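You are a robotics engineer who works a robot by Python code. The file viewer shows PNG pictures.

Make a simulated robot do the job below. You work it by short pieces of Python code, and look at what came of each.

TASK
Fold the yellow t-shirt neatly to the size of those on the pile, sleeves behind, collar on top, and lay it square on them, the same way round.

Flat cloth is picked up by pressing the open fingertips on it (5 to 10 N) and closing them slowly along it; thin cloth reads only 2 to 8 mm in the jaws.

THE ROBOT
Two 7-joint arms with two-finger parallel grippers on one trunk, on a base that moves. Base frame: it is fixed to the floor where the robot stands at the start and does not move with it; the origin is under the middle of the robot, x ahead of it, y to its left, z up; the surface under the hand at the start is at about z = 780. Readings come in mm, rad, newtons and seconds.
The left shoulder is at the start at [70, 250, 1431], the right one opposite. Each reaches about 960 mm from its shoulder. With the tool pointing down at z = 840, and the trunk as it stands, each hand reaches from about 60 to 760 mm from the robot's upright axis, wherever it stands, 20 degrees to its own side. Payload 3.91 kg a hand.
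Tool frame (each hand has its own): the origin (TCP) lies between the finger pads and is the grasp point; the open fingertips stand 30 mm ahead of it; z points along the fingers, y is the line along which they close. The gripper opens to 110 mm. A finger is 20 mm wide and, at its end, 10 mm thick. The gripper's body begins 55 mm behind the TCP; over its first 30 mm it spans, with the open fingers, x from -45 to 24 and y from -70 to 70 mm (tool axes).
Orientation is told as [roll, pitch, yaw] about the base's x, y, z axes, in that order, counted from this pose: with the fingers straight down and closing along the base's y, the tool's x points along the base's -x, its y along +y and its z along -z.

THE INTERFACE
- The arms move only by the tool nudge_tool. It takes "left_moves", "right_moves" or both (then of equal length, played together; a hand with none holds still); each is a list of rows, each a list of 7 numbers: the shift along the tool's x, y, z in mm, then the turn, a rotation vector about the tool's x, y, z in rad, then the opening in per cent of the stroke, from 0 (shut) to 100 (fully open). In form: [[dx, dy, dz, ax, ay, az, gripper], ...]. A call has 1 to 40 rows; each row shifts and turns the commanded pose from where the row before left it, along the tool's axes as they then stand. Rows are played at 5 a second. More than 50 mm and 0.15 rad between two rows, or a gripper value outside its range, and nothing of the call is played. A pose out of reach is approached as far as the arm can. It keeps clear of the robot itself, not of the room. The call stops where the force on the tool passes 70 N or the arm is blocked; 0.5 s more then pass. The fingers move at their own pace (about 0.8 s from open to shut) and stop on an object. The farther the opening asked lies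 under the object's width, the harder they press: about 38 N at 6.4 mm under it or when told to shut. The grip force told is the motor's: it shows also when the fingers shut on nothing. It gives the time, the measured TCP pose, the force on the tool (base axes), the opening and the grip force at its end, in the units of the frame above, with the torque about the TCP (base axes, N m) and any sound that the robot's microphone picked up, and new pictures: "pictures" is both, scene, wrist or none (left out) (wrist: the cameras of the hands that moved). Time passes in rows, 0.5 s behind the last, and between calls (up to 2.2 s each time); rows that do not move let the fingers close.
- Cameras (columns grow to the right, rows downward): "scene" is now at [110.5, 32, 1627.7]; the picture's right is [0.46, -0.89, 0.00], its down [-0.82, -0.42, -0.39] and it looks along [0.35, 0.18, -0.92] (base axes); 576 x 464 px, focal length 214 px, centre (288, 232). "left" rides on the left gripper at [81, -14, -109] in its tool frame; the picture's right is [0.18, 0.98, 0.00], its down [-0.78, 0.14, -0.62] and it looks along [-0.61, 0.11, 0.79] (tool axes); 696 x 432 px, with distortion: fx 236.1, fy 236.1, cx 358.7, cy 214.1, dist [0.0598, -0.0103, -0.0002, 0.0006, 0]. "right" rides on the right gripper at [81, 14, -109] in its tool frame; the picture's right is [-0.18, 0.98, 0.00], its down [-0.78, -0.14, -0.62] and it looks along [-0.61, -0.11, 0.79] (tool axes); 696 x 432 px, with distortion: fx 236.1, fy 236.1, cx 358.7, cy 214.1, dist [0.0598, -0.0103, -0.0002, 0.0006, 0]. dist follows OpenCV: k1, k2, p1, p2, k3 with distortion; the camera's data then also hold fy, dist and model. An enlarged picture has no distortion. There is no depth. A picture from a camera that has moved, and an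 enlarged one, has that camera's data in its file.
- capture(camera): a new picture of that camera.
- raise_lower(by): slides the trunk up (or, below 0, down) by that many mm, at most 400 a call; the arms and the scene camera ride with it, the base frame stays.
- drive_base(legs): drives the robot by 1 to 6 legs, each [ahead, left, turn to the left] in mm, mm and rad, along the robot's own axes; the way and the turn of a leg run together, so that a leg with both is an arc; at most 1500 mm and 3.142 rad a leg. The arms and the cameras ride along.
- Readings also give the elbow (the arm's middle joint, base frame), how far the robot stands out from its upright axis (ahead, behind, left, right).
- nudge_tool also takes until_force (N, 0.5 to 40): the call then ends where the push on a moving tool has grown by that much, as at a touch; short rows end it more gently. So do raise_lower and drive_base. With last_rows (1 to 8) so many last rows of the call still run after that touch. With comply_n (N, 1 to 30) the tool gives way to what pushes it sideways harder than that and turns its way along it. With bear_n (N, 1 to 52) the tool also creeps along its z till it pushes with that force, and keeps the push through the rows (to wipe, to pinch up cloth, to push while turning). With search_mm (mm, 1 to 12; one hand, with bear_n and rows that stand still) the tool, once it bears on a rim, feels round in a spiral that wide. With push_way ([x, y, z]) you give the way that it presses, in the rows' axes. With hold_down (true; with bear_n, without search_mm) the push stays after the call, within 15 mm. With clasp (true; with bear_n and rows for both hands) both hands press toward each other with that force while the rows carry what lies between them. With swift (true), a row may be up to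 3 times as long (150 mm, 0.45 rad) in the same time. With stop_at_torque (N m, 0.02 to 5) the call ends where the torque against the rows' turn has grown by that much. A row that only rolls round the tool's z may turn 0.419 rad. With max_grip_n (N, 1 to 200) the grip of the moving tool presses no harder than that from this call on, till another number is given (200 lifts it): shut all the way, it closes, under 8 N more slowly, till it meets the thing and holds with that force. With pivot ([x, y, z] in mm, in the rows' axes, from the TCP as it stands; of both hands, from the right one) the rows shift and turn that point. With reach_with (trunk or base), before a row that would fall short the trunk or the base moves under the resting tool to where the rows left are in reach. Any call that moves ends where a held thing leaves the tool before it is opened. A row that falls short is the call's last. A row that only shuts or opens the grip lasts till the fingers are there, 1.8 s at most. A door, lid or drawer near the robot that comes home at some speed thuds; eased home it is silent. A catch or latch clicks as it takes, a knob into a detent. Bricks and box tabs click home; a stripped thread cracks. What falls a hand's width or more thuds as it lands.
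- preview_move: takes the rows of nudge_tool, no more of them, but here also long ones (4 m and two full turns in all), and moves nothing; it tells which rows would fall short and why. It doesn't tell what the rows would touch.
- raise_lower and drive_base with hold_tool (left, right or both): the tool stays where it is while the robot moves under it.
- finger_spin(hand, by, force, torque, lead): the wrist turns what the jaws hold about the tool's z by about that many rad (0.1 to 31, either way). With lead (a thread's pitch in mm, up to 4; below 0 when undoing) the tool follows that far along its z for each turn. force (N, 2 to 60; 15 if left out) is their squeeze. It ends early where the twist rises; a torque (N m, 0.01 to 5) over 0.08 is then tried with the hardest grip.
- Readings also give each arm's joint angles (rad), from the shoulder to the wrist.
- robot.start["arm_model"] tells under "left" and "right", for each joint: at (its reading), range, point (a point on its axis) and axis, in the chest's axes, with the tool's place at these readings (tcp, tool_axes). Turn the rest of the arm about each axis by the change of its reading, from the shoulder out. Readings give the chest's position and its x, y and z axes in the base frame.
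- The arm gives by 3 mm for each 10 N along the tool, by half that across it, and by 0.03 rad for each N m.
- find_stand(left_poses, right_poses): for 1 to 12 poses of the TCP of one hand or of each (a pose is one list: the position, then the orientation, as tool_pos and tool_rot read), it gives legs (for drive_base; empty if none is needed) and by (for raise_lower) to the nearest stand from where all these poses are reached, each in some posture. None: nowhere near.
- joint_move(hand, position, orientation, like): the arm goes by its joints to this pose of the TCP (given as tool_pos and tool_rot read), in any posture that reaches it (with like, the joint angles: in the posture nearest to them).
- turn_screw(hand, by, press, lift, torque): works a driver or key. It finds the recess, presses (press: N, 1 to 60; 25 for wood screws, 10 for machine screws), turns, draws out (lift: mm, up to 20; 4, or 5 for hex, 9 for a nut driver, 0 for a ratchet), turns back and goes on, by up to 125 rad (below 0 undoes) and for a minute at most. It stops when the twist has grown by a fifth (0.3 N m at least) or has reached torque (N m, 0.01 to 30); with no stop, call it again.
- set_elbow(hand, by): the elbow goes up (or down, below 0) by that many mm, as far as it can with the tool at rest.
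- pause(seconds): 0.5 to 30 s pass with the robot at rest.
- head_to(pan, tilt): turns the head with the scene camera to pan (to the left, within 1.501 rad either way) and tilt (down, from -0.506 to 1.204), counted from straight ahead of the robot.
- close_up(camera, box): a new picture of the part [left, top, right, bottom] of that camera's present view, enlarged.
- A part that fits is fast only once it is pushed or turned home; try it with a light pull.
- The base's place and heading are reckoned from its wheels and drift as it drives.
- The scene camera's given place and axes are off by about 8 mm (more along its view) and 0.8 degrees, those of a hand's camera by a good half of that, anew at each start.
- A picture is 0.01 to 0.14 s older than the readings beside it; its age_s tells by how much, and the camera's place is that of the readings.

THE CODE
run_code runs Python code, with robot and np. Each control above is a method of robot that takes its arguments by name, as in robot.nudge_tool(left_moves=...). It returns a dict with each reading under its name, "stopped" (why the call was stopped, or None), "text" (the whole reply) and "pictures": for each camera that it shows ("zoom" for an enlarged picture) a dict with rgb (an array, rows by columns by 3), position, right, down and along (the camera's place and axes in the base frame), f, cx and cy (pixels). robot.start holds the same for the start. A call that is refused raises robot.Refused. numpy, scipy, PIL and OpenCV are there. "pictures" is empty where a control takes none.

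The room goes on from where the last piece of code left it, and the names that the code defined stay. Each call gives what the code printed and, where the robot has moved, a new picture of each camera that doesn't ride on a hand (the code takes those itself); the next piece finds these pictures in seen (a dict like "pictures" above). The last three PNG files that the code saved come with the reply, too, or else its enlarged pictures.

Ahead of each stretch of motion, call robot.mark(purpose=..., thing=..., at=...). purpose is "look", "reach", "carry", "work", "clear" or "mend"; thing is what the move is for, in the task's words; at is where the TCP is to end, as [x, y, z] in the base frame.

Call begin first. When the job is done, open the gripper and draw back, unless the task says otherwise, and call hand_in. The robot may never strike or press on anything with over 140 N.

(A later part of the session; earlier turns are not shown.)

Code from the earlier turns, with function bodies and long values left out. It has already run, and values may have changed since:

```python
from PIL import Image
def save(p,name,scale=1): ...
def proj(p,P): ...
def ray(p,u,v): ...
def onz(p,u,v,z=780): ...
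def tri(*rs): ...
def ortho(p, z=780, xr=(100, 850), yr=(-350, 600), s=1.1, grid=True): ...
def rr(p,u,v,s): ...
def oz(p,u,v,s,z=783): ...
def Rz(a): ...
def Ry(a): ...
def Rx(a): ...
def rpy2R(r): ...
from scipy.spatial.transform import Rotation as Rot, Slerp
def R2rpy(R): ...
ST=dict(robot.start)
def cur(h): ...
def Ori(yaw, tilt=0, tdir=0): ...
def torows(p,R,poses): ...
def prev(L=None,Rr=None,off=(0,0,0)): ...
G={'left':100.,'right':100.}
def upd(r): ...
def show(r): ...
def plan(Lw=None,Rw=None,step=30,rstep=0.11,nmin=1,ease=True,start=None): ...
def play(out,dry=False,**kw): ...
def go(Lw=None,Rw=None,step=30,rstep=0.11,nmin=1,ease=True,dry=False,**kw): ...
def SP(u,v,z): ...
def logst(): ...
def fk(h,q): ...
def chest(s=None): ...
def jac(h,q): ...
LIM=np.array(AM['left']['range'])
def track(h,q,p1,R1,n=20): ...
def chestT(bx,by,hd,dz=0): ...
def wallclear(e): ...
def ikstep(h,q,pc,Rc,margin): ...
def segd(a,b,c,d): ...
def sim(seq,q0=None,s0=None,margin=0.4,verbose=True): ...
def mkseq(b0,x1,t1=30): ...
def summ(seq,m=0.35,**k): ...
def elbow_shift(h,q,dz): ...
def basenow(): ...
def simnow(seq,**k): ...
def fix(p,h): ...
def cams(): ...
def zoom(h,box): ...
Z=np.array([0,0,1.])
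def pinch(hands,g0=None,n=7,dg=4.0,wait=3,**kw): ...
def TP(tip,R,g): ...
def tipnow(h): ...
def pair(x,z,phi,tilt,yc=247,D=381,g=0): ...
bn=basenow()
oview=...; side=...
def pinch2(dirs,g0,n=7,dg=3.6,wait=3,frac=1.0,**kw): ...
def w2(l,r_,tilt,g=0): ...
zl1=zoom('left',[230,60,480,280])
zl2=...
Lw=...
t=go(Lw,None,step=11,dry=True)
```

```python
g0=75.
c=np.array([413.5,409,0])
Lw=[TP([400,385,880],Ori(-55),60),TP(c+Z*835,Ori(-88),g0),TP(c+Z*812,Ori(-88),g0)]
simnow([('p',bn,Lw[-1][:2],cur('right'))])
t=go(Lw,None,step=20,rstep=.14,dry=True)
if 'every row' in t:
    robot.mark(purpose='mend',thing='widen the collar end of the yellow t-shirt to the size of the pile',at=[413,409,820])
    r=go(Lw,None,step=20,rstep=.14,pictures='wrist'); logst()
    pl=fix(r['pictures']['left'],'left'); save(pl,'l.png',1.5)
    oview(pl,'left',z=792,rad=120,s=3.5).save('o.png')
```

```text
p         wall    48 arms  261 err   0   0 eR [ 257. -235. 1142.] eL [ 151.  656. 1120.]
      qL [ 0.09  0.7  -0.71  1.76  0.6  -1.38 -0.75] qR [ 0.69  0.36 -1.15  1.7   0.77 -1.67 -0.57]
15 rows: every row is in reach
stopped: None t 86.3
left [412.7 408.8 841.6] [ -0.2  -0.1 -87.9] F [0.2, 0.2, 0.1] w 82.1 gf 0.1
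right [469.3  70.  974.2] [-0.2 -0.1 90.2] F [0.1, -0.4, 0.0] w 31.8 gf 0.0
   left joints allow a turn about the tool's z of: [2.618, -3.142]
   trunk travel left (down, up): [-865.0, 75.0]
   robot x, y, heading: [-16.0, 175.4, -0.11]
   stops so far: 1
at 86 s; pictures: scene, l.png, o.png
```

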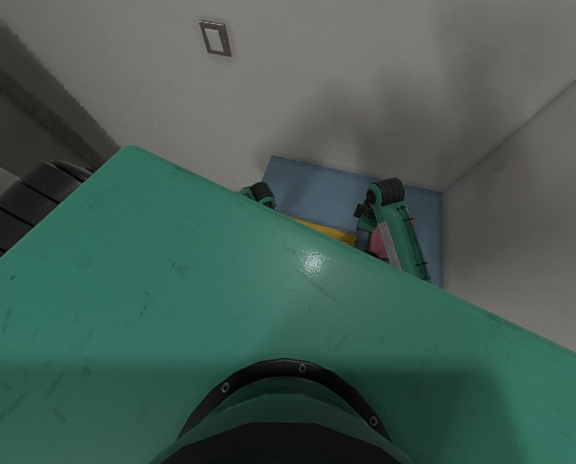

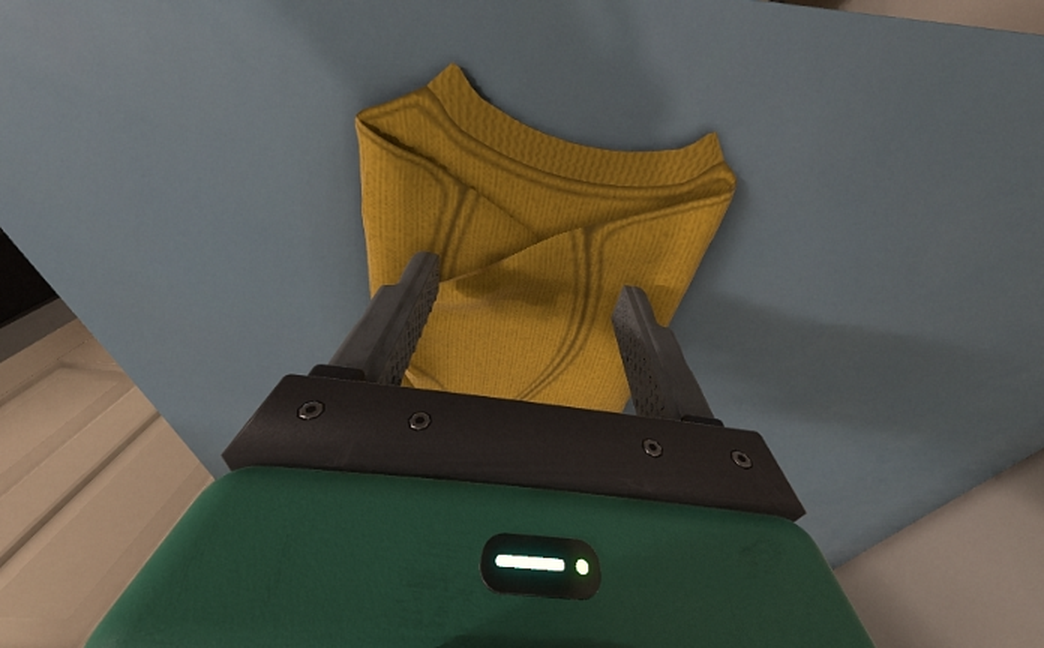

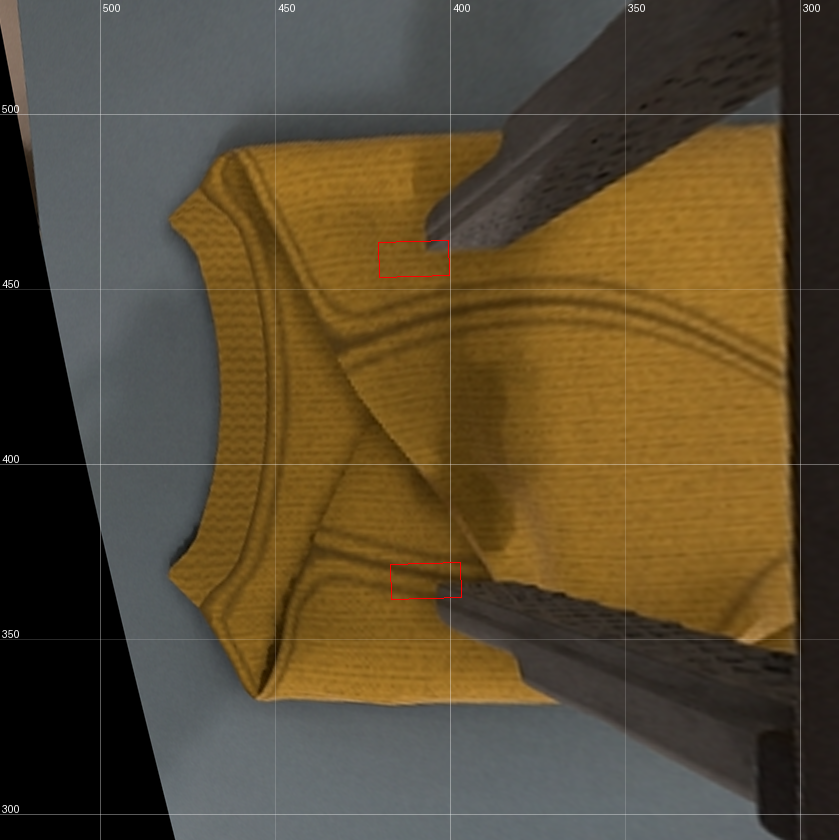

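```python
c=np.array([411,408,0])
r=go([TP(c+Z*791,Ori(-88),g0)],None,step=6,ease=False)
R=cur('left')[1]; d=R.T@np.array([np.cos(.035),np.sin(.035),0])
rows=[[0,0,0,0,0,0,g0]]*3+[[float(d[0]*2.2),float(d[1]*2.2),0,0,0,0,g0+4*(i+1)] for i in range(6)]+[[0,0,0,0,0,0,g0+24]]
r=upd(robot.nudge_tool(left_moves=rows,bear_n=3,pictures='wrist')); G['left']=g0+24; show(r); logst()
pl=fix(r['pictures']['left'],'left'); save(pl,'l.png',1.5)
oview(pl,'left',z=792,rad=120,s=3.5).save('o.png')
```

```text
stopped: None t 87.4
left [410.9 407.5 821.7] [  0.2   0.  -87.9] F [-0.1, 0.2, 0.2] w 82.1 gf 0.0
right [469.3  70.  974.3] [-0.2 -0.1 90.2] F [-0.1, -0.4, -0.1] w 31.8 gf 0.1
   left joints allow a turn about the tool's z of: [2.618, -3.142]
   trunk travel left (down, up): [-865.0, 75.0]
   robot x, y, heading: [-16.0, 175.4, -0.11]
   stops so far: 1
stopped: None t 89.6
left [424.2 408.4 817. ] [  0.   -0.2 -87.9] F [-1.1, 0.5, 2.7] w 109.1 gf 0.1
right [469.2  69.9 974.3] [-0.2 -0.1 90.2] F [-0.1, -0.3, 0.0] w 31.8 gf 0.0
   left joints allow a turn about the tool's z of: [2.618, -3.142]
   trunk travel left (down, up): [-865.0, 75.0]
   robot x, y, heading: [-16.1, 175.4, -0.11]
   stops so far: 1
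at 90 s; pictures: scene, l.png, o.png
```

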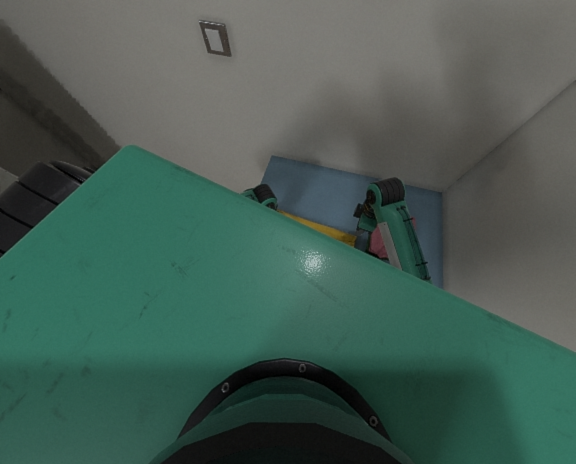

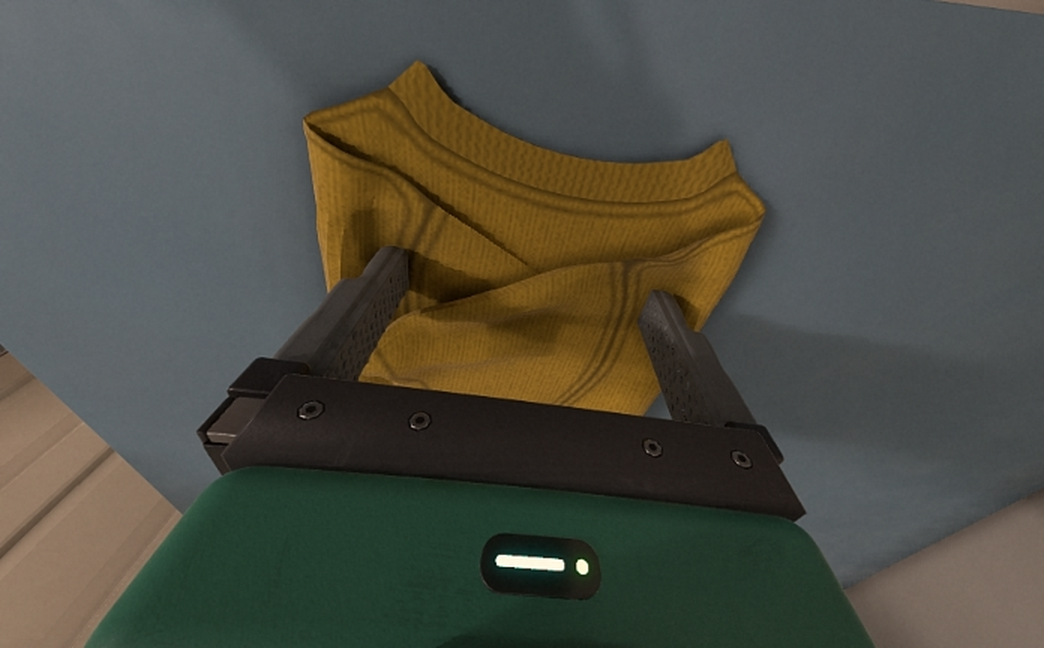

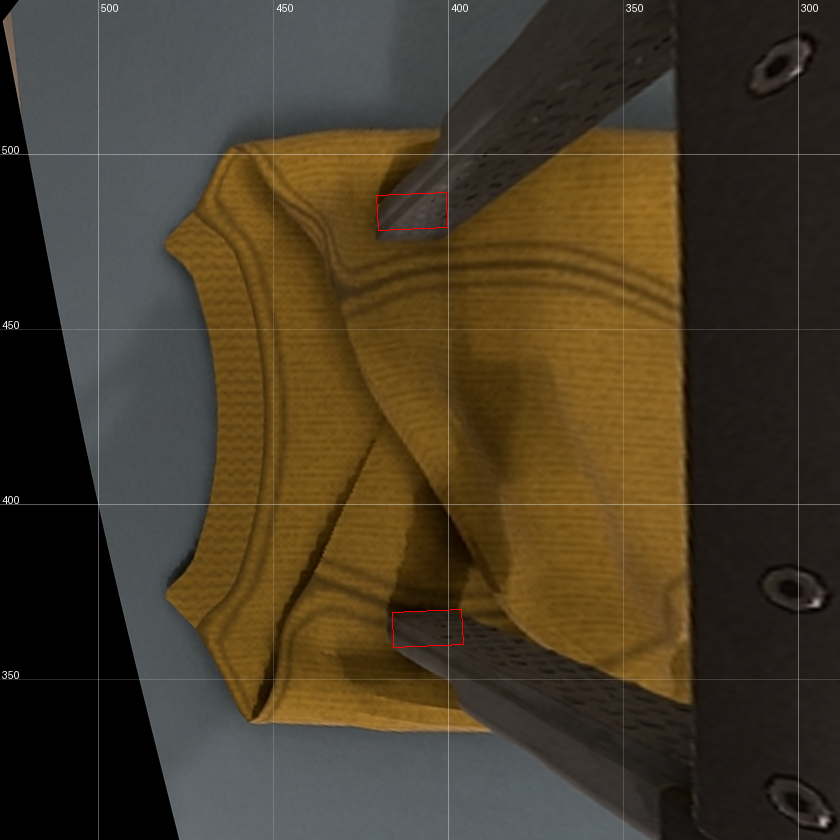

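```python
def h3(y,z,tilt,xl=358,xr=503,lean=0,g=0):
    # hem grips: left near, right far; fingers lean back toward the fold by tilt
    RL=Rot.from_rotvec([0,-np.radians(lean),0]).as_matrix()@Ori(0,tilt,-90)
    RR=Rot.from_rotvec([0,np.radians(lean),0]).as_matrix()@Ori(179.5,tilt,-90)
    return TP([xl,y,z],RL,g),TP([xr,y,z],RR,g)
def S(n,b,w): return (n,b,w[0][:2],w[1][:2])
bn=basenow()
pre=[('mid',bn,(np.array([385,300,950]),Ori(-45)),(np.array([500,70,950]),Ori(135))),S('above',bn,h3(75,850,0)),S('pinch',bn,h3(75,787,0))]
b2=(bn[0],bn[1],28,0)
simnow(pre+[S('apex',bn,h3(230,950,10)),S('turn',b2,h3(230,950,10)),S('fwd',b2,h3(380,880,20)),S('end',b2,h3(420,805,25)),S('iron',b2,h3(475,805,25)),S('back',b2,h3(270,880,0)),S('fold',b2,h3(265,787,0))]);
```

```text
mid       wall    62 arms  257 err   0   0 eR [ 268. -219. 1144.] eL [ 151.  580. 1074.]
      qL [ 0.1   0.47 -0.66  2.04  0.45 -1.8   0.11] qR [ 0.71  0.32 -1.16  1.55  0.77 -1.6  -1.42]
above     wall    62 arms  117 err   0   0 eR [ 283. -211. 1154.] eL [ 200.  410. 1050.]
      qL [ 0.28  0.06 -1.03  1.59  0.28 -1.68  1.14] qR [ 0.76  0.3  -1.36  1.38  0.83 -1.38 -2.18]
pinch     wall    70 arms  115 err   0   0 eR [ 275. -187. 1137.] eL [ 194.  405. 1048.]
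      qL [ 0.26  0.05 -1.05  1.42  0.26 -1.51  1.12] qR [ 0.71  0.24 -1.38  1.2   0.8  -1.25 -2.24]
apex      wall    99 arms  116 err   0   0 eR [ 346.  -66. 1193.] eL [ 184.  585. 1085.]
      qL [ 0.2   0.51 -0.83  2.12  0.59 -1.68  1.11] qR [ 0.92 -0.08 -1.42  1.24  0.83 -1.69 -1.96]
turn      wall   158 arms  134 err   0   0 eR [ 493.  -98. 1219.] eL [ 119.  543. 1100.]
      qL [ 0.58  0.08 -1.28  1.74  0.71 -1.66  0.9 ] qR [ 0.86  0.65 -1.36  1.78  0.99 -1.63 -1.54]
fwd       wall   174 arms  145 err   0   0 eR [ 464.  103. 1195.] eL [  37.  638. 1110.]
      qL [ 0.52  0.39 -1.13  1.65  0.94 -1.37  0.52] qR [ 0.93  0.14 -1.48  1.11  0.98 -1.65 -1.62]
end       wall   370 arms  138 err   0   0 eR [ 384.  215. 1190.] eL [  22.  635. 1103.]
      qL [ 0.48  0.4  -1.09  1.41  1.06 -1.21  0.25] qR [ 0.9  -0.2  -1.53  0.44  0.96 -1.49 -1.85]
iron      wall   488 arms  131 err   0  41 eR [ 390.  220. 1200.] eL [  15.  655. 1115.]
      qL [ 0.5   0.46 -1.06  1.37  1.13 -1.21  0.15] qR [ 0.93 -0.21 -1.58  0.52  1.   -1.52 -1.77]
back      wall   173 arms  135 err   0  10 eR [ 491.  -84. 1210.] eL [ 108.  543. 1093.]
      qL [ 0.55  0.1  -1.35  1.61  0.56 -1.63  0.86] qR [ 0.86  0.61 -1.49  1.64  0.96 -1.3  -1.55]
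fold      wall   174 arms  145 err   0   0 eR [ 468.  -64. 1175.] eL [  98.  518. 1081.]
      qL [ 0.49  0.06 -1.39  1.36  0.51 -1.42  0.8 ] qR [ 0.76  0.53 -1.52  1.41  0.9  -1.13 -1.62]
at 90 s; pictures: none, as the robot has not moved
```

```python
def ikstep(h,q,pc,Rc,margin):
    for it in range(8):
        p,R,P,J=jac(h,q); e=np.r_[(pc-p)/1000,Rot.from_matrix(Rc@R.T).as_rotvec()]
        Jp=J.T@np.linalg.inv(J@J.T+4e-4*np.eye(6))
        g=np.maximum(0,LIM[:,0]+margin-q)-np.maximum(0,q-(LIM[:,1]-margin))
        N=np.linalg.svd(J)[2][-1]
        dq=Jp@e+N*(N@g)*0.4; m=np.abs(dq).max()
        q=np.clip(q+dq*min(1,0.15/max(m,1e-9)),LIM[:,0],LIM[:,1])
    p,R,P,J=jac(h,q)
    return q,P,np.linalg.norm(p-pc)
def h4(c,z,ang,tilt,D=145,g=0):
    # pair across direction ang (deg, the way the fold will point); fingers lean back (toward the collar) by tilt
    a=np.radians(ang); n=np.array([-np.sin(a),np.cos(a),0]); c=np.array([c[0],c[1],z],float)
    return TP(c+n*D/2,Ori(ang-90,tilt,ang+180),g),TP(c-n*D/2,Ori(ang+89.5,tilt,ang+180),g)
def ride(w,b0_,b1_):
    c0,C0=chestT(*b0_);c1,C1=chestT(*b1_)
    return tuple((C1@C0.T@(x[0]-c0)+c1,C1@C0.T@x[1],0) for x in w)
b2=(bn[0],bn[1],36,0)
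seq3=pre+[S('apex',bn,h3(230,950,5)),S('turn',b2,h3(230,950,5)),S('fwd',b2,h3(380,880,10)),S('end',b2,h3(420,805,12)),S('iron',b2,h3(475,805,8)),S('back',b2,h3(270,880,0)),S('fold',b2,h3(265,787,0))]
print(summ(seq3,s0=(bn,cur('left'),cur('right')),m=.3))
q3,s3=sim(seq3,s0=(bn,cur('left'),cur('right')),margin=.3,verbose=False)
wl=h4((440,240),1060,75,-15)
q4,s4=sim([S('lift',b2,wl)],q0=q3,s0=s3,margin=.3)
for b4 in[(-16,175,-25,0),(40,130,-20,0),(60,130,-25,0),(30,110,-15,0),(0,80,-10,0),(80,150,-30,0)]:
    w=ride(wl,b2,b4); qq,ss=sim([S('x',b4,w)],q0=q4,s0=(b4,w[0][:2],w[1][:2]),margin=.3,verbose=False)
    sq=[S('start',b4,h4((470,-100),1050,7.5,-20)),S('mid',b4,h4((590,-85),930,7.5,0)),S('end',b4,h4((660,-76),835,7.5,20)),S('off',b4,h4((690,-72),850,7.5,20))]
    print(b4,((w[0][0]+w[1][0])/2).round(0),summ(sq,q0=qq,s0=ss,m=.3))
```

```text
mid 73/0,0 | above 71/0,0 | pinch 76/0,0 | apex 104/0,0 | turn 138/0,0 | fwd 152/0,0 | end 317/0,0 | iron 387/0,0 | back 166/0,0 | fold 167/0,0
lift      wall    55 arms  144 err   0   0 eR [ 476. -203. 1250.] eL [ 241.  556. 1290.]
      qL [ 1.21 -0.18 -1.72  1.73  1.07 -1.77  1.03] qR [ 0.47  1.06 -0.79  2.22  1.   -1.4  -1.3 ]
(-16, 175, -25, 0) [ 255. -193. 1089.] start -111/0,0 | mid -43/0,0 | end 77/14,117 | off 179/28,142
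(40, 130, -20, 0) [ 342. -213. 1089.] start -173/0,0 | mid -105/0,0 | end -14/0,51 | off 146/0,72
(60, 130, -25, 0) [ 331. -238. 1089.] start -164/0,0 | mid -95/0,0 | end -8/0,53 | off 149/0,74
(30, 110, -15, 0) [ 361. -205. 1089.] start -199/0,0 | mid -129/0,0 | end -36/0,40 | off 135/2,61
(0, 80, -10, 0) [ 357. -206. 1089.] start -227/0,0 | mid -147/0,0 | end -48/19,47 | off 99/33,68
(80, 150, -30, 0) [ 318. -240. 1089.] start -131/0,0 | mid -73/0,0 | end 10/0,56 | off 138/0,78
at 90 s; pictures: none, as the robot has not moved
```

```python
bq=(bn[0],bn[1],14,0)
q3b,s3b=sim(seq3[:-2]+[S('up',b2,h3(470,880,0)),S('back',bq,h3(275,880,0)),S('fold',bq,h3(265,787,0))],s0=(bn,cur('left'),cur('right')),margin=.3,verbose=False)
def lastsim(b4,t0=-35,t1=5,dz=-400,verbose=False):
    ws=h4((462,-101),1052,7.5,t0); w=ride(ws,b4,bq)
    q4,s4=sim([S('lift',bq,w)],q0=q3b,s0=s3b,margin=.3,verbose=verbose)
    q4=dict(q4); z0=jac('right',q4['right'])[2][3][2]
    best=None; q=q4['right']
    for i in range(40):
        q2=elbow_shift('right',q,-5)
        e=jac('right',q2)[2][3]
        if e[2]>jac('right',q)[2][3][2]-2 or e[2]<z0+dz: break
        q=q2
    q4['right']=q
    sq=[S('start',b4,ws),S('mid',b4,h4((585,-85),935,7.5,t0*.4)),S('end',b4,h4((658,-76),835,7.5,t1)),S('off',b4,h4((675,-73),880,7.5,0))]
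    print(b4,t0,((w[0][0]+w[1][0])/2).round(0),'dz',round(jac('right',q)[2][3][2]-z0),q.round(2),summ(sq,q0=q4,s0=(b4,ws[0][:2],ws[1][:2]),m=.3))
    if verbose: sim(sq,q0=q4,s0=(b4,ws[0][:2],ws[1][:2]),margin=.3)
for b4 in[(40,100,-15,0),(60,110,-15,0),(70,130,-18,0),(70,120,-10,0),(90,150,-22,0)]:
    for t0 in(-30,-42): lastsim(b4,t0)
```

```text
(40, 100, -15, 0) -30 [ 439.  194. 1078.] dz -116 [-0.    0.01 -0.19  2.24  0.11 -1.72 -1.72] start 130/0,0 | mid 120/0,0 | end 106/0,0 | off 90/0,0
(40, 100, -15, 0) -42 [ 435.  191. 1074.] dz -110 [-0.14  0.02 -0.15  2.28  0.16 -1.43 -1.76] start 153/0,0 | mid 135/0,0 | end 107/0,0 | off 90/0,0
(60, 110, -15, 0) -30 [ 426.  176. 1078.] dz -126 [-0.05  0.   -0.14  2.28  0.12 -1.73 -1.77] start 142/0,0 | mid 127/0,0 | end 114/0,0 | off 105/0,0
(60, 110, -15, 0) -42 [ 422.  173. 1074.] dz -120 [-0.19  0.04 -0.12  2.32  0.19 -1.42 -1.78] start 159/0,0 | mid 140/0,0 | end 115/0,0 | off 105/0,0
(70, 130, -18, 0) -30 [ 427.  177. 1078.] dz -128 [-0.03  0.06 -0.16  2.27  0.19 -1.72 -1.75] start 139/0,0 | mid 127/0,0 | end 121/0,0 | off 111/0,0
(70, 130, -18, 0) -42 [ 424.  173. 1074.] dz -125 [-0.17  0.02 -0.09  2.31  0.24 -1.44 -1.86] start 189/0,0 | mid 162/0,0 | end 124/0,0 | off 112/0,0
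(70, 120, -10, 0) -30 [ 419.  124. 1078.] dz -159 [-0.13  0.03 -0.01  2.36  0.16 -1.72 -1.78] start 146/0,0 | mid 126/0,0 | end 123/0,0 | off 123/0,0
(70, 120, -10, 0) -42 [ 415.  122. 1074.] dz -154 [-0.27 -0.    0.04  2.39  0.24 -1.42 -1.85] start 186/0,0 | mid 159/0,0 | end 139/0,0 | off 139/0,0
(90, 150, -22, 0) -30 [ 422.  179. 1078.] dz -130 [-0.03 -0.01 -0.13  2.26  0.18 -1.74 -1.88] start 165/0,0 | mid 145/0,0 | end 130/0,0 | off 116/0,0
(90, 150, -22, 0) -42 [ 418.  176. 1074.] dz -128 [-0.16  0.   -0.08  2.3   0.28 -1.47 -1.94] start 216/0,0 | mid 182/0,0 | end 132/0,0 | off 116/0,0
at 90 s; pictures: none, as the robot has not moved
```

```python
g3=31.
Lw=[TP([424,406,835],Ori(-88),90),TP([395,290,915],Ori(-45),55),TP([360,120,880],Ori(-6),g3),h3(72,840,0,g=g3)[0]]
Rw=[TP([472,70,944],Ori(96),g3),TP([497,70,925],Ori(140),g3),TP([505,71,875],Ori(175),g3),h3(72,840,0,xr=505,g=g3)[1]]
simnow([('p%d'%i,bn,a[:2],b[:2]) for i,(a,b) in enumerate(zip(Lw,Rw))],margin=.3)
out=plan(Lw,Rw,step=25,rstep=.13)
t=play(out,dry=True)
if 'every row' in t:
    robot.mark(purpose='reach',thing='hem corners of the yellow t-shirt',at=[358,72,820])
    r=play(out,pictures='wrist'); logst()
    print(ST['right_elbow'],wallclear(ST['right_elbow']))
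    pl,pr=fix(r['pictures']['left'],'left'),fix(r['pictures']['right'],'right'); save(pl,'l.png',1.5); save(pr,'r.png',1.5)
    side(oview(pl,'left',z=791),oview(pr,'right',z=791)).save('o.png')
```

```text
p0        wall    63 arms  339 err   0   0 eR [ 245. -221. 1127.] eL [ 142.  641. 1108.]
      qL [ 0.07  0.65 -0.6   1.8   0.57 -1.47 -0.81] qR [ 0.63  0.33 -1.07  1.68  0.71 -1.71 -0.73]
p1        wall    51 arms  243 err   0   0 eR [ 279. -229. 1159.] eL [ 151.  560. 1066.]
      qL [ 0.11  0.42 -0.63  2.    0.42 -1.81  0.07] qR [ 0.76  0.35 -1.23  1.57  0.82 -1.57 -1.46]
p2        wall    51 arms  147 err   0   0 eR [ 292. -223. 1168.] eL [ 193.  447. 1049.]
      qL [ 0.25  0.15 -0.97  1.75  0.3  -1.76  1.01] qR [ 0.81  0.33 -1.38  1.44  0.87 -1.41 -2.07]
p3        wall    56 arms  120 err   0   0 eR [ 289. -212. 1160.] eL [ 196.  405. 1049.]
      qL [ 0.27  0.05 -1.02  1.56  0.26 -1.65  1.13] qR [ 0.79  0.3  -1.41  1.35  0.86 -1.33 -2.17]
20 rows: every row is in reach
stopped: None t 94.7
left [357.3  71.9 867.7] [ 0.4 -0.2 -0.1] F [0.1, 0.2, 0.1] w 33.2 gf 0.0
right [504.8  71.5 871.1] [  0.2   0.  179.5] F [-0.1, -0.4, -0.2] w 34.9 gf 0.1
   left joints allow a turn about the tool's z of: [5.061, 0.0]
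   right joints allow a turn about the tool's z of: [1.396, -0.873]
   trunk travel left (down, up): [-865.0, 75.0]
   robot x, y, heading: [-16.1, 175.4, -0.11]
   stops so far: 1
[246.9, -190.0, 1115.0] 93.531
at 95 s; pictures: scene, l.png, r.png, o.png
```

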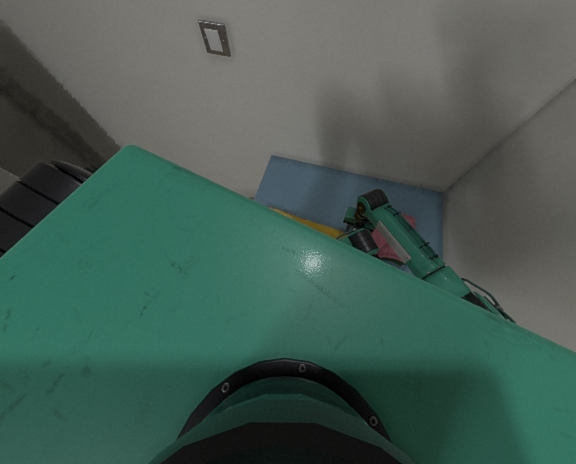

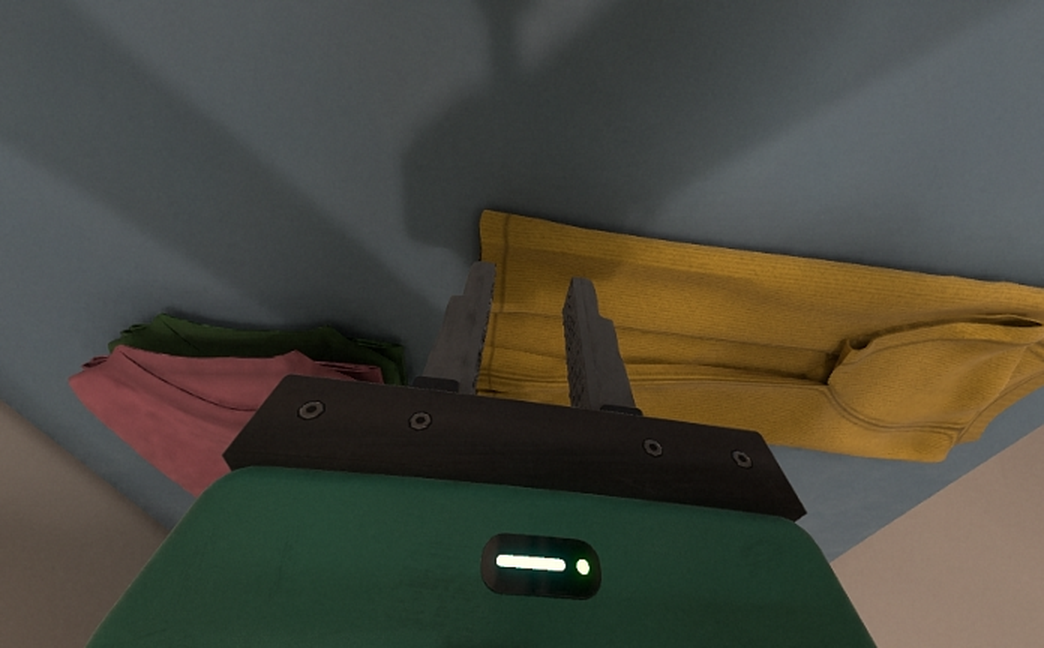

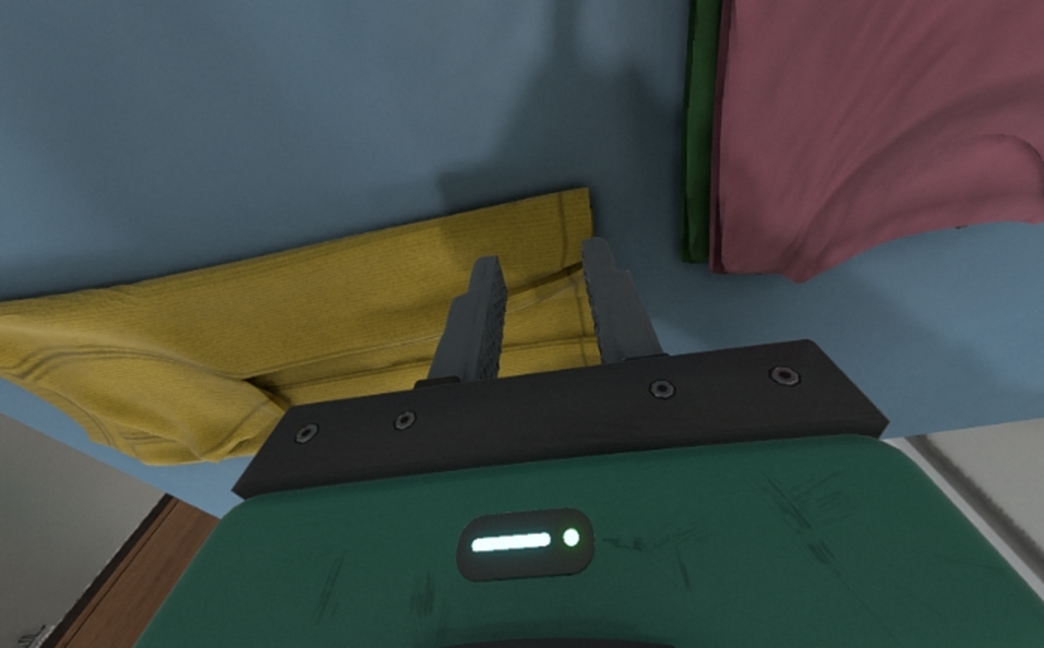

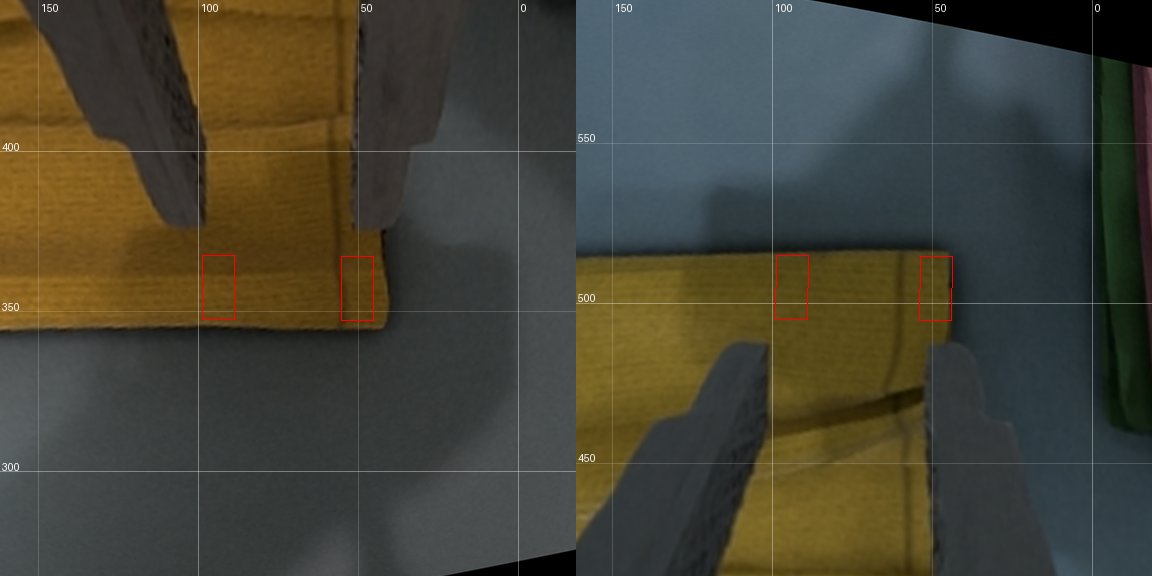

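```python
ortho(pl,z=791,xr=(300,570),yr=(0,520),s=2.2).save('o2.png')
r=go([TP([359,68,791],Ori(0),g3)],[TP([502,71.5,792],Ori(179.5),g3)],step=9)
robot.mark(purpose='work',thing='pinch up the hem corners of the yellow t-shirt',at=[359,83,817])
r=pinch2({'left':(0,1,0),'right':(0,1,0)},g3,n=7,frac=.8,pictures='wrist'); logst()
side(Image.fromarray(zoom('left',[270,110,450,230])['rgb']),Image.fromarray(zoom('right',[270,110,450,230])['rgb'])).save('o.png')
```

```text
stopped: None t 97.1
left [359.5  68.1 821.2] [-0.2  0.2 -0.1] F [0.1, 0.1, 0.3] w 33.2 gf 0.0
right [502.   71.8 822.1] [ -0.2  -0.1 179.6] F [0.0, -0.5, 0.0] w 34.7 gf 0.0
   left joints allow a turn about the tool's z of: [4.887, 0.0]
   right joints allow a turn about the tool's z of: [1.047, -0.873]
   trunk travel left (down, up): [-865.0, 75.0]
   robot x, y, heading: [-16.1, 175.4, -0.11]
   stops so far: 1
stopped: None t 100.1
left [360.2  79.1 816.7] [-0.4  0.  -0.1] F [0.1, -2.0, 6.5] w 4.4 gf 37.2
right [502.3  83.7 817. ] [  0.    0.2 179.5] F [-0.2, -1.7, 6.5] w 2.4 gf 37.9
   left joints allow a turn about the tool's z of: [4.887, -0.175]
   right joints allow a turn about the tool's z of: [1.047, -0.873]
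   trunk travel left (down, up): [-865.0, 75.0]
   robot x, y, heading: [-16.1, 175.4, -0.11]
   stops so far: 1
at 100 s; pictures: scene, o2.png, o.png
```

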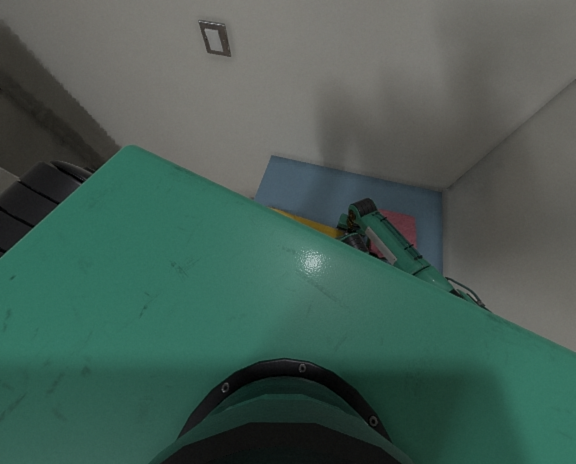

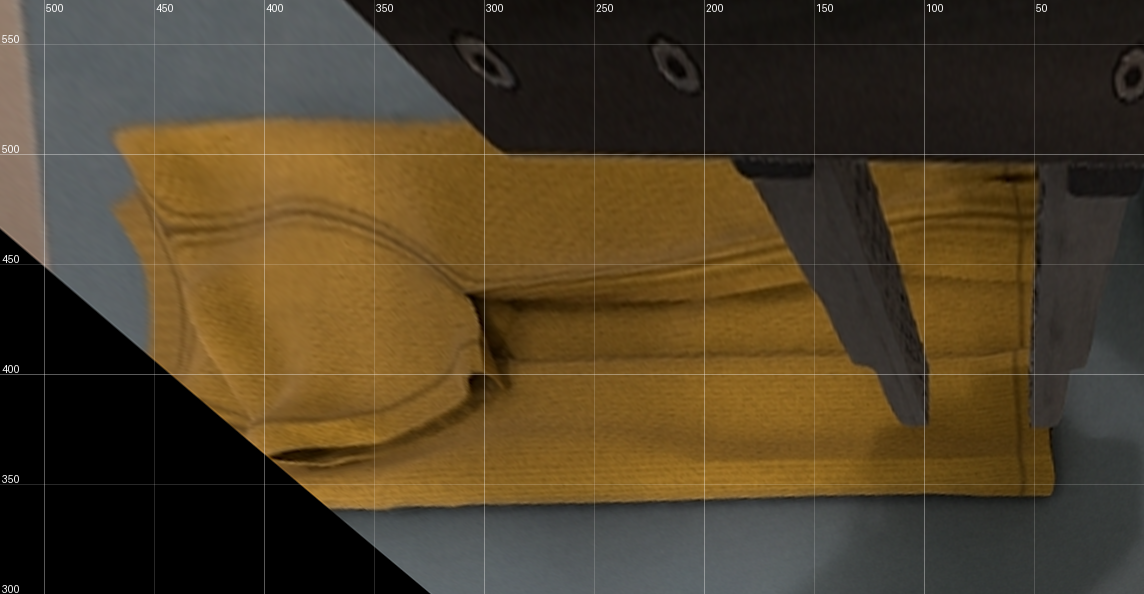

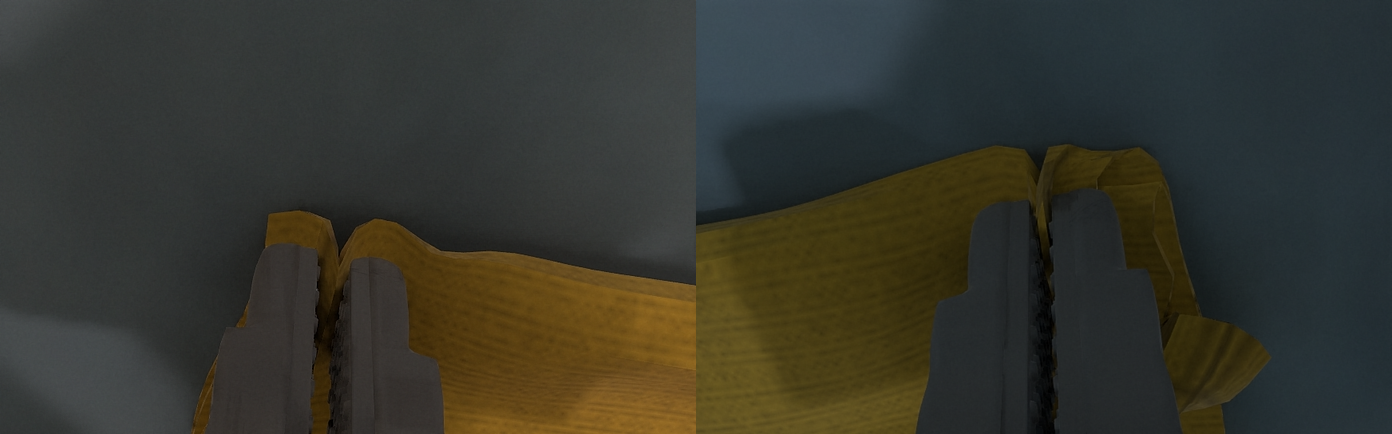

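```python
def h3b(y,h,tilt,dx=0,g=0):
    a,b=h3(y,785+h,tilt,xl=359.5+dx,xr=503.5+dx,g=g)
    return (a[0]+[0,-2,0],a[1],g),(b[0]+[0,2,0],b[1],g)
W=[h3b(88,20,0),h3b(135,78,2,-1),h3b(232,160,5,-4)]
simnow([S('p%d'%i,bn,w) for i,w in enumerate(W)],margin=.3)
out=plan([w[0] for w in W],[w[1] for w in W],step=16)
t=play(out,dry=True)
if 'every row' in t:
    robot.mark(purpose='work',thing='fold the yellow t-shirt in half, hem to shoulders',at=[500,420,840])
    r=play(out,pictures='wrist'); logst()
    pl,pr=fix(r['pictures']['left'],'left'),fix(r['pictures']['right'],'right'); save(pl,'l.png',1.5); save(pr,'r.png',1.5)
```

```text
p0        wall   119 arms  100 err   0   0 eR [ 247. -165. 1109.] eL [ 110.  360. 1036.]
      qL [ 0.05 -0.1  -0.72  1.49 -0.03 -1.6   0.83] qR [ 0.6   0.19 -1.15  1.23  0.63 -1.39 -2.32]
p1        wall   120 arms  102 err   0   0 eR [ 267. -140. 1118.] eL [  97.  398. 1032.]
      qL [ 0.01 -0.01 -0.67  1.75  0.03 -1.74  0.78] qR [ 0.65  0.12 -1.16  1.32  0.62 -1.55 -2.22]
p2        wall   147 arms  111 err   0   0 eR [ 306.  -63. 1147.] eL [ 148.  537. 1056.]
      qL [ 0.1   0.36 -0.72  2.1   0.42 -1.84  0.98] qR [ 0.76 -0.08 -1.2   1.29  0.63 -1.73 -2.08]
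16 rows: every row is in reach
stopped: None t 104.3
left [354.4 233.1 973.1] [-4.9  0.2  0. ] F [0.8, 0.5, -0.3] w 4.4 gf 38.0
right [500.6 236.4 971.8] [  4.8  -0.1 179.5] F [-0.5, -0.4, -0.1] w 2.4 gf 37.9
   left joints allow a turn about the tool's z of: [5.236, -0.873]
   right joints allow a turn about the tool's z of: [1.396, -1.047]
   trunk travel left (down, up): [-865.0, 75.0]
   robot x, y, heading: [-16.0, 175.4, -0.11]
   stops so far: 1
at 105 s; pictures: scene, l.png, r.png
```

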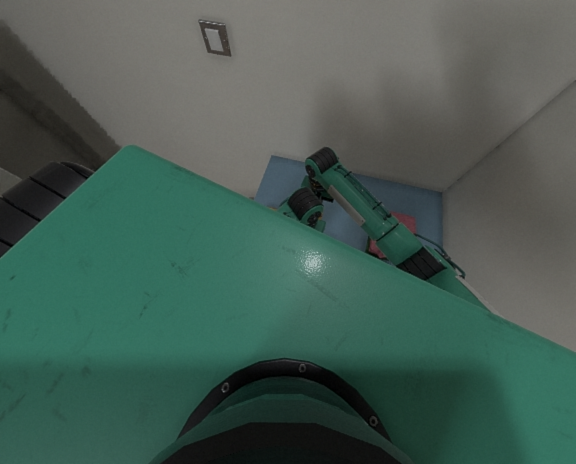

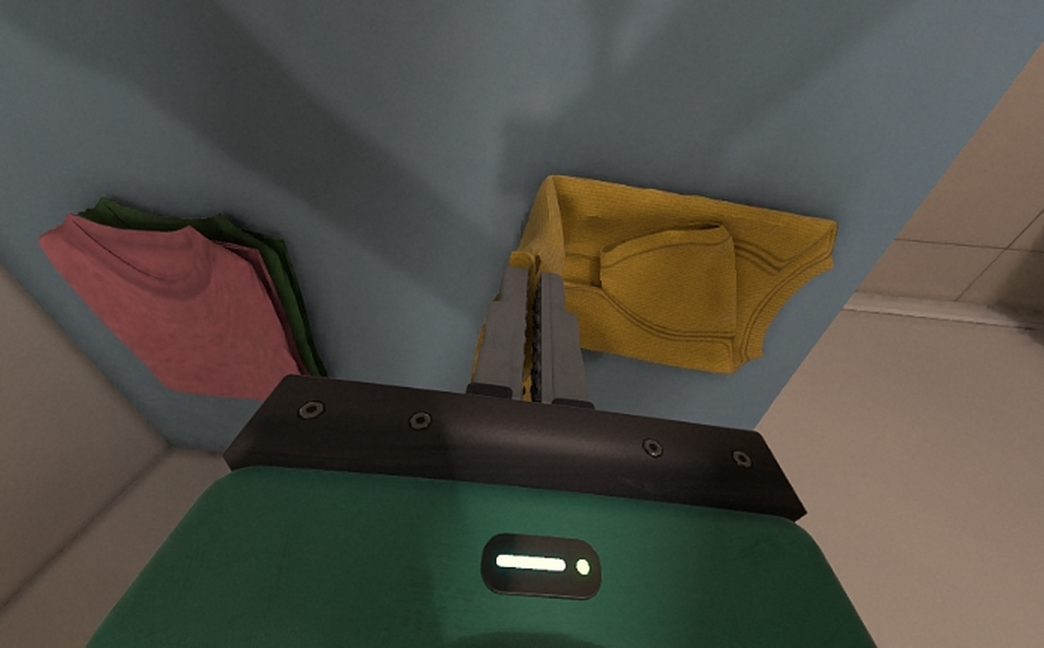

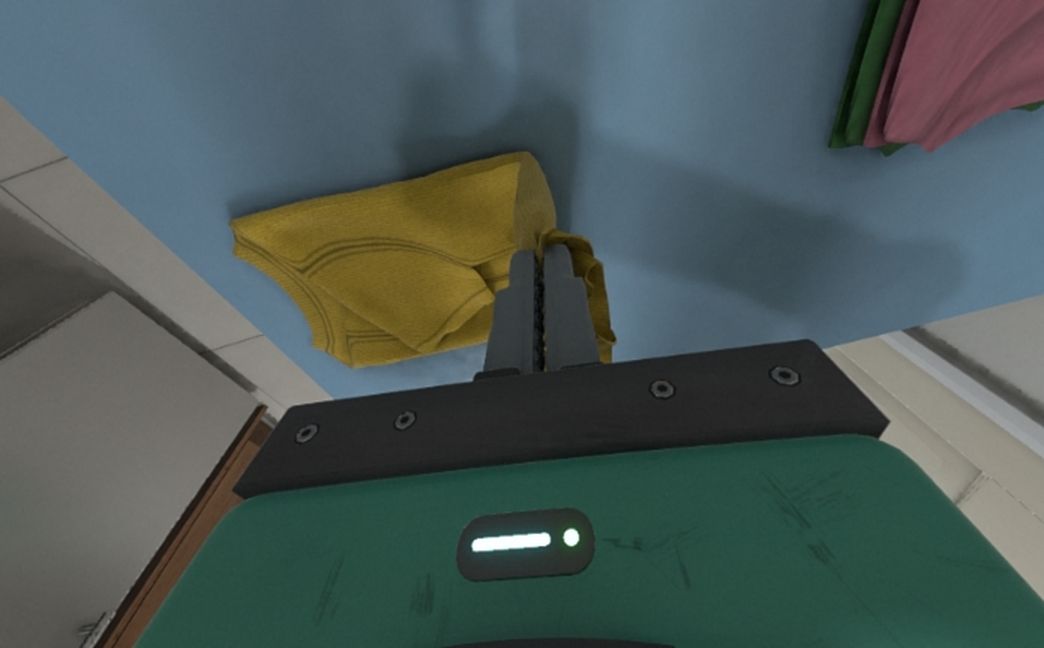

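```python
b2=(bn[0],bn[1],36,0)
simnow([('turn',b2,cur('left'),cur('right'))],margin=.25)
r=upd(robot.drive_base(legs=[[0,0,0.735]],hold_tool='both')); show(r); logst()
print(ST['left_joint angles'],ST['right_joint angles'],ST['right_elbow'])
pl,pr=cams()
side(ortho(pl,z=791,xr=(300,570),yr=(200,520),s=2.2),ortho(pr,z=791,xr=(300,570),yr=(200,520),s=2.2)).save('o2.png')
```

```text
turn      wall   146 arms  124 err   0   0 eR [ 452. -115. 1156.] eL [  73.  475. 1078.]
      qL [ 0.45 -0.1  -1.23  1.63  0.49 -1.8   0.71] qR [ 0.43  0.73 -0.85  1.91  0.79 -1.71 -1.66]
stopped: None t 109.3
left [355.2 227.4 972.1] [-4.6  0.2 -0.3] F [0.2, 0.3, 0.1] w 4.4 gf 38.0
right [501.1 229.3 972.1] [  5.   -0.2 179. ] F [-0.2, -0.1, -0.3] w 2.4 gf 37.7
   trunk travel left (down, up): [-866.0, 74.0]
   robot x, y, heading: [-22.1, 176.9, 0.377]
   stops so far: 1
   cut short: leg 1
[0.141, -0.117, -0.836, 1.777, 0.106, -1.923, 0.497] [0.543, 0.447, -0.918, 1.742, 0.675, -1.806, -1.841] [383.0, -103.7, 1123.2]
at 110 s; pictures: scene, o2.png
```

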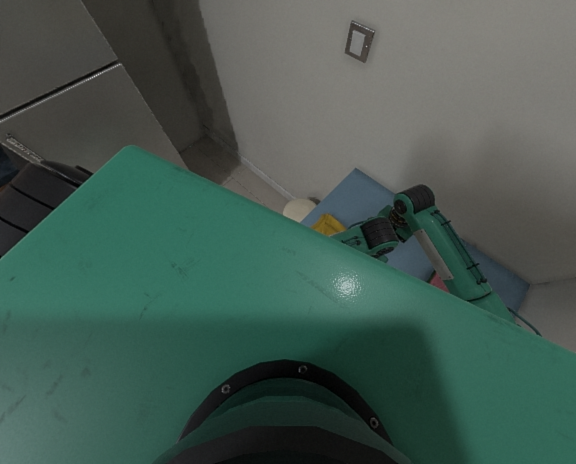

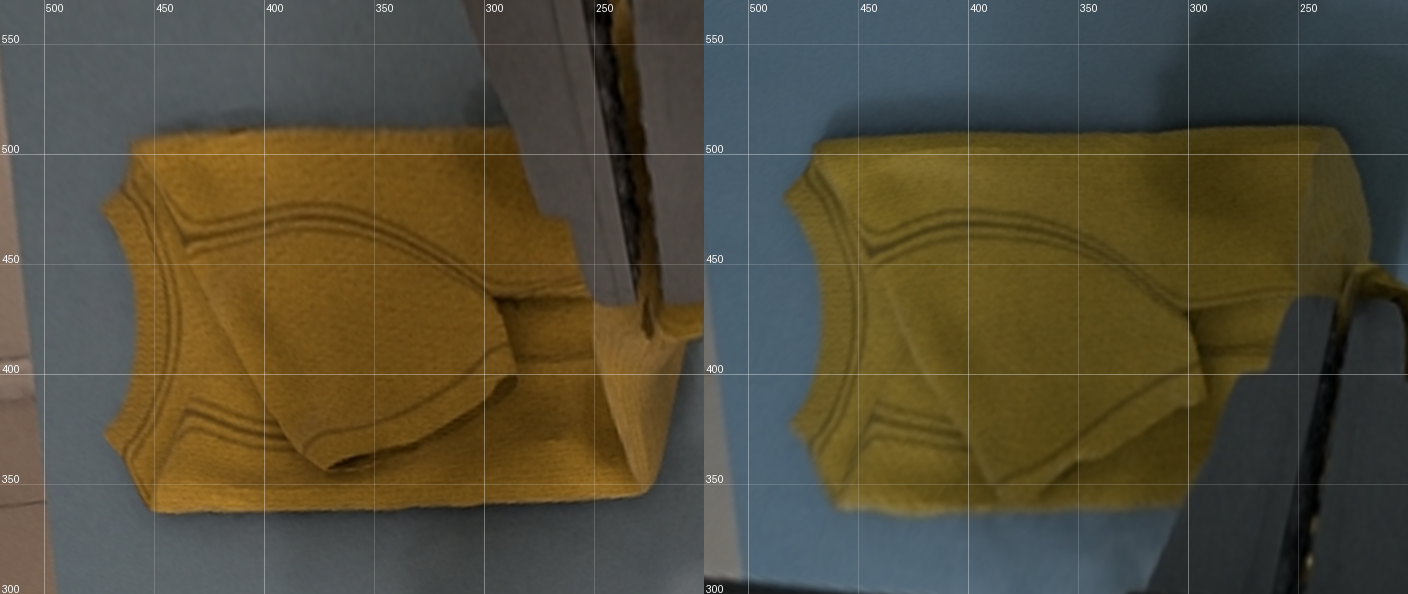

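```python
bn=basenow(); print(bn)
def h3c(y,h,tilt,g=0,dx=0):
    a,b=h3(y,785+h,tilt,xl=352.5+dx,xr=495.5+dx,g=g)
    return (a[0]+[0,-3,0],a[1],g),(b[0]+[0,3,0],b[1],g)
W=[h3c(300,152,7,dx=2),h3c(365,108,9,dx=1),h3c(400,55,10),h3c(409,22,10),h3c(465,21,0)]
simnow([S('p%d'%i,bn,w) for i,w in enumerate(W)],margin=.25)
t=go([w[0] for w in W],[w[1] for w in W],step=16,dry=True)
for b in[(bn[0],bn[1],22,-100),(bn[0],bn[1],30,-60),(bn[0],bn[1],36,0)]:
    print(b,summ([S('p0',bn,W[0])]+[S('p%d'%i,b,w) for i,w in enumerate(W)],s0=(bn,cur('left'),cur('right')),m=.25))
```

```text
(-22.1, 176.9, np.float64(21.600508876432034), 0.599999999999909)
p0        wall   170 arms  138 err   0   0 eR [ 413.  -31. 1143.] eL [  69.  542. 1065.]
      qL [ 0.36  0.19 -0.97  1.83  0.52 -1.79  0.7 ] qR [ 0.71  0.3  -1.1   1.53  0.73 -1.76 -1.76]
p1        wall   241 arms  137 err   0   0 eR [ 402.   46. 1143.] eL [  37.  586. 1073.]
      qL [ 0.33  0.32 -0.91  1.78  0.6  -1.64  0.58] qR [ 0.75  0.11 -1.16  1.23  0.68 -1.68 -1.79]
p2        wall   316 arms  134 err   0   0 eR [ 382.  100. 1146.] eL [  20.  598. 1074.]
      qL [ 0.3   0.37 -0.89  1.66  0.62 -1.49  0.47] qR [ 0.75 -0.04 -1.19  0.94  0.65 -1.54 -1.84]
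p3        wall   371 arms  133 err   0   0 eR [ 369.  125. 1147.] eL [  17.  595. 1072.]
      qL [ 0.29  0.36 -0.9   1.57  0.62 -1.41  0.43] qR [ 0.75 -0.11 -1.2   0.77  0.63 -1.44 -1.88]
p4        wall   397 arms  131 err   0   0 eR [ 360.  148. 1154.] eL [  19.  614. 1082.]
      qL [ 0.33  0.41 -0.93  1.57  0.51 -1.47  0.46] qR [ 0.76 -0.17 -1.16  0.68  0.67 -1.26 -1.93]
22 rows: every row is in reach
(-22.1, 176.9, 22, -100) p0 170/0,0 | p0 218/0,0 | p1 223/0,0 | p2 295/0,0 | p3 339/0,0 | p4 356/0,0
(-22.1, 176.9, 30, -60) p0 170/0,0 | p0 217/0,0 | p1 223/0,0 | p2 294/0,0 | p3 338/0,0 | p4 355/0,0
(-22.1, 176.9, 36, 0) p0 170/0,0 | p0 220/0,0 | p1 227/0,0 | p2 300/0,0 | p3 347/0,0 | p4 366/0,0
at 111 s; pictures: scene
```

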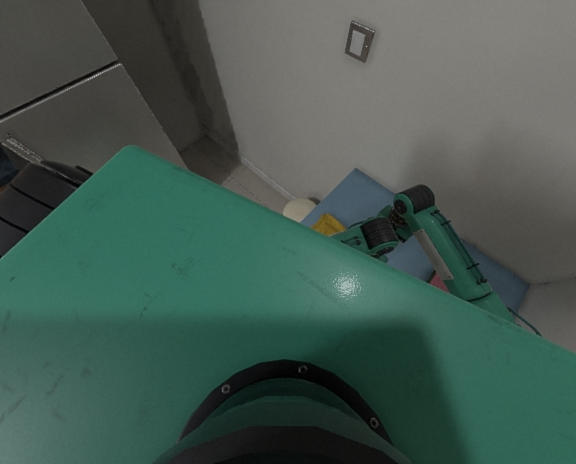

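```python
W=W[:4]
robot.mark(purpose='work',thing='fold the yellow t-shirt in half, hem to shoulders',at=list(W[-1][1][0]))
r=go([w[0] for w in W],[w[1] for w in W],step=15,pictures='wrist'); logst()
pl,pr=fix(r['pictures']['left'],'left'),fix(r['pictures']['right'],'right'); save(pl,'l.png',1.5); save(pr,'r.png',1.5)
side(ortho(pl,z=795,xr=(300,570),yr=(200,520),s=2.2),ortho(pr,z=795,xr=(300,570),yr=(200,520),s=2.2)).save('o2.png')
```

```text
stopped: None t 115.1
left [352.3 413.  837. ] [-9.7  0.   0. ] F [-0.1, 0.3, 0.4] w 4.4 gf 37.7
right [494.4 418.3 837.1] [ 10.    0.2 179.6] F [0.0, -0.3, 0.4] w 2.4 gf 37.6
   left joints allow a turn about the tool's z of: [3.84, -1.396]
   right joints allow a turn about the tool's z of: [2.094, -1.222]
   trunk travel left (down, up): [-866.0, 74.0]
   robot x, y, heading: [-22.1, 176.8, 0.377]
   stops so far: 1
at 115 s; pictures: scene, l.png, r.png, o2.png
```

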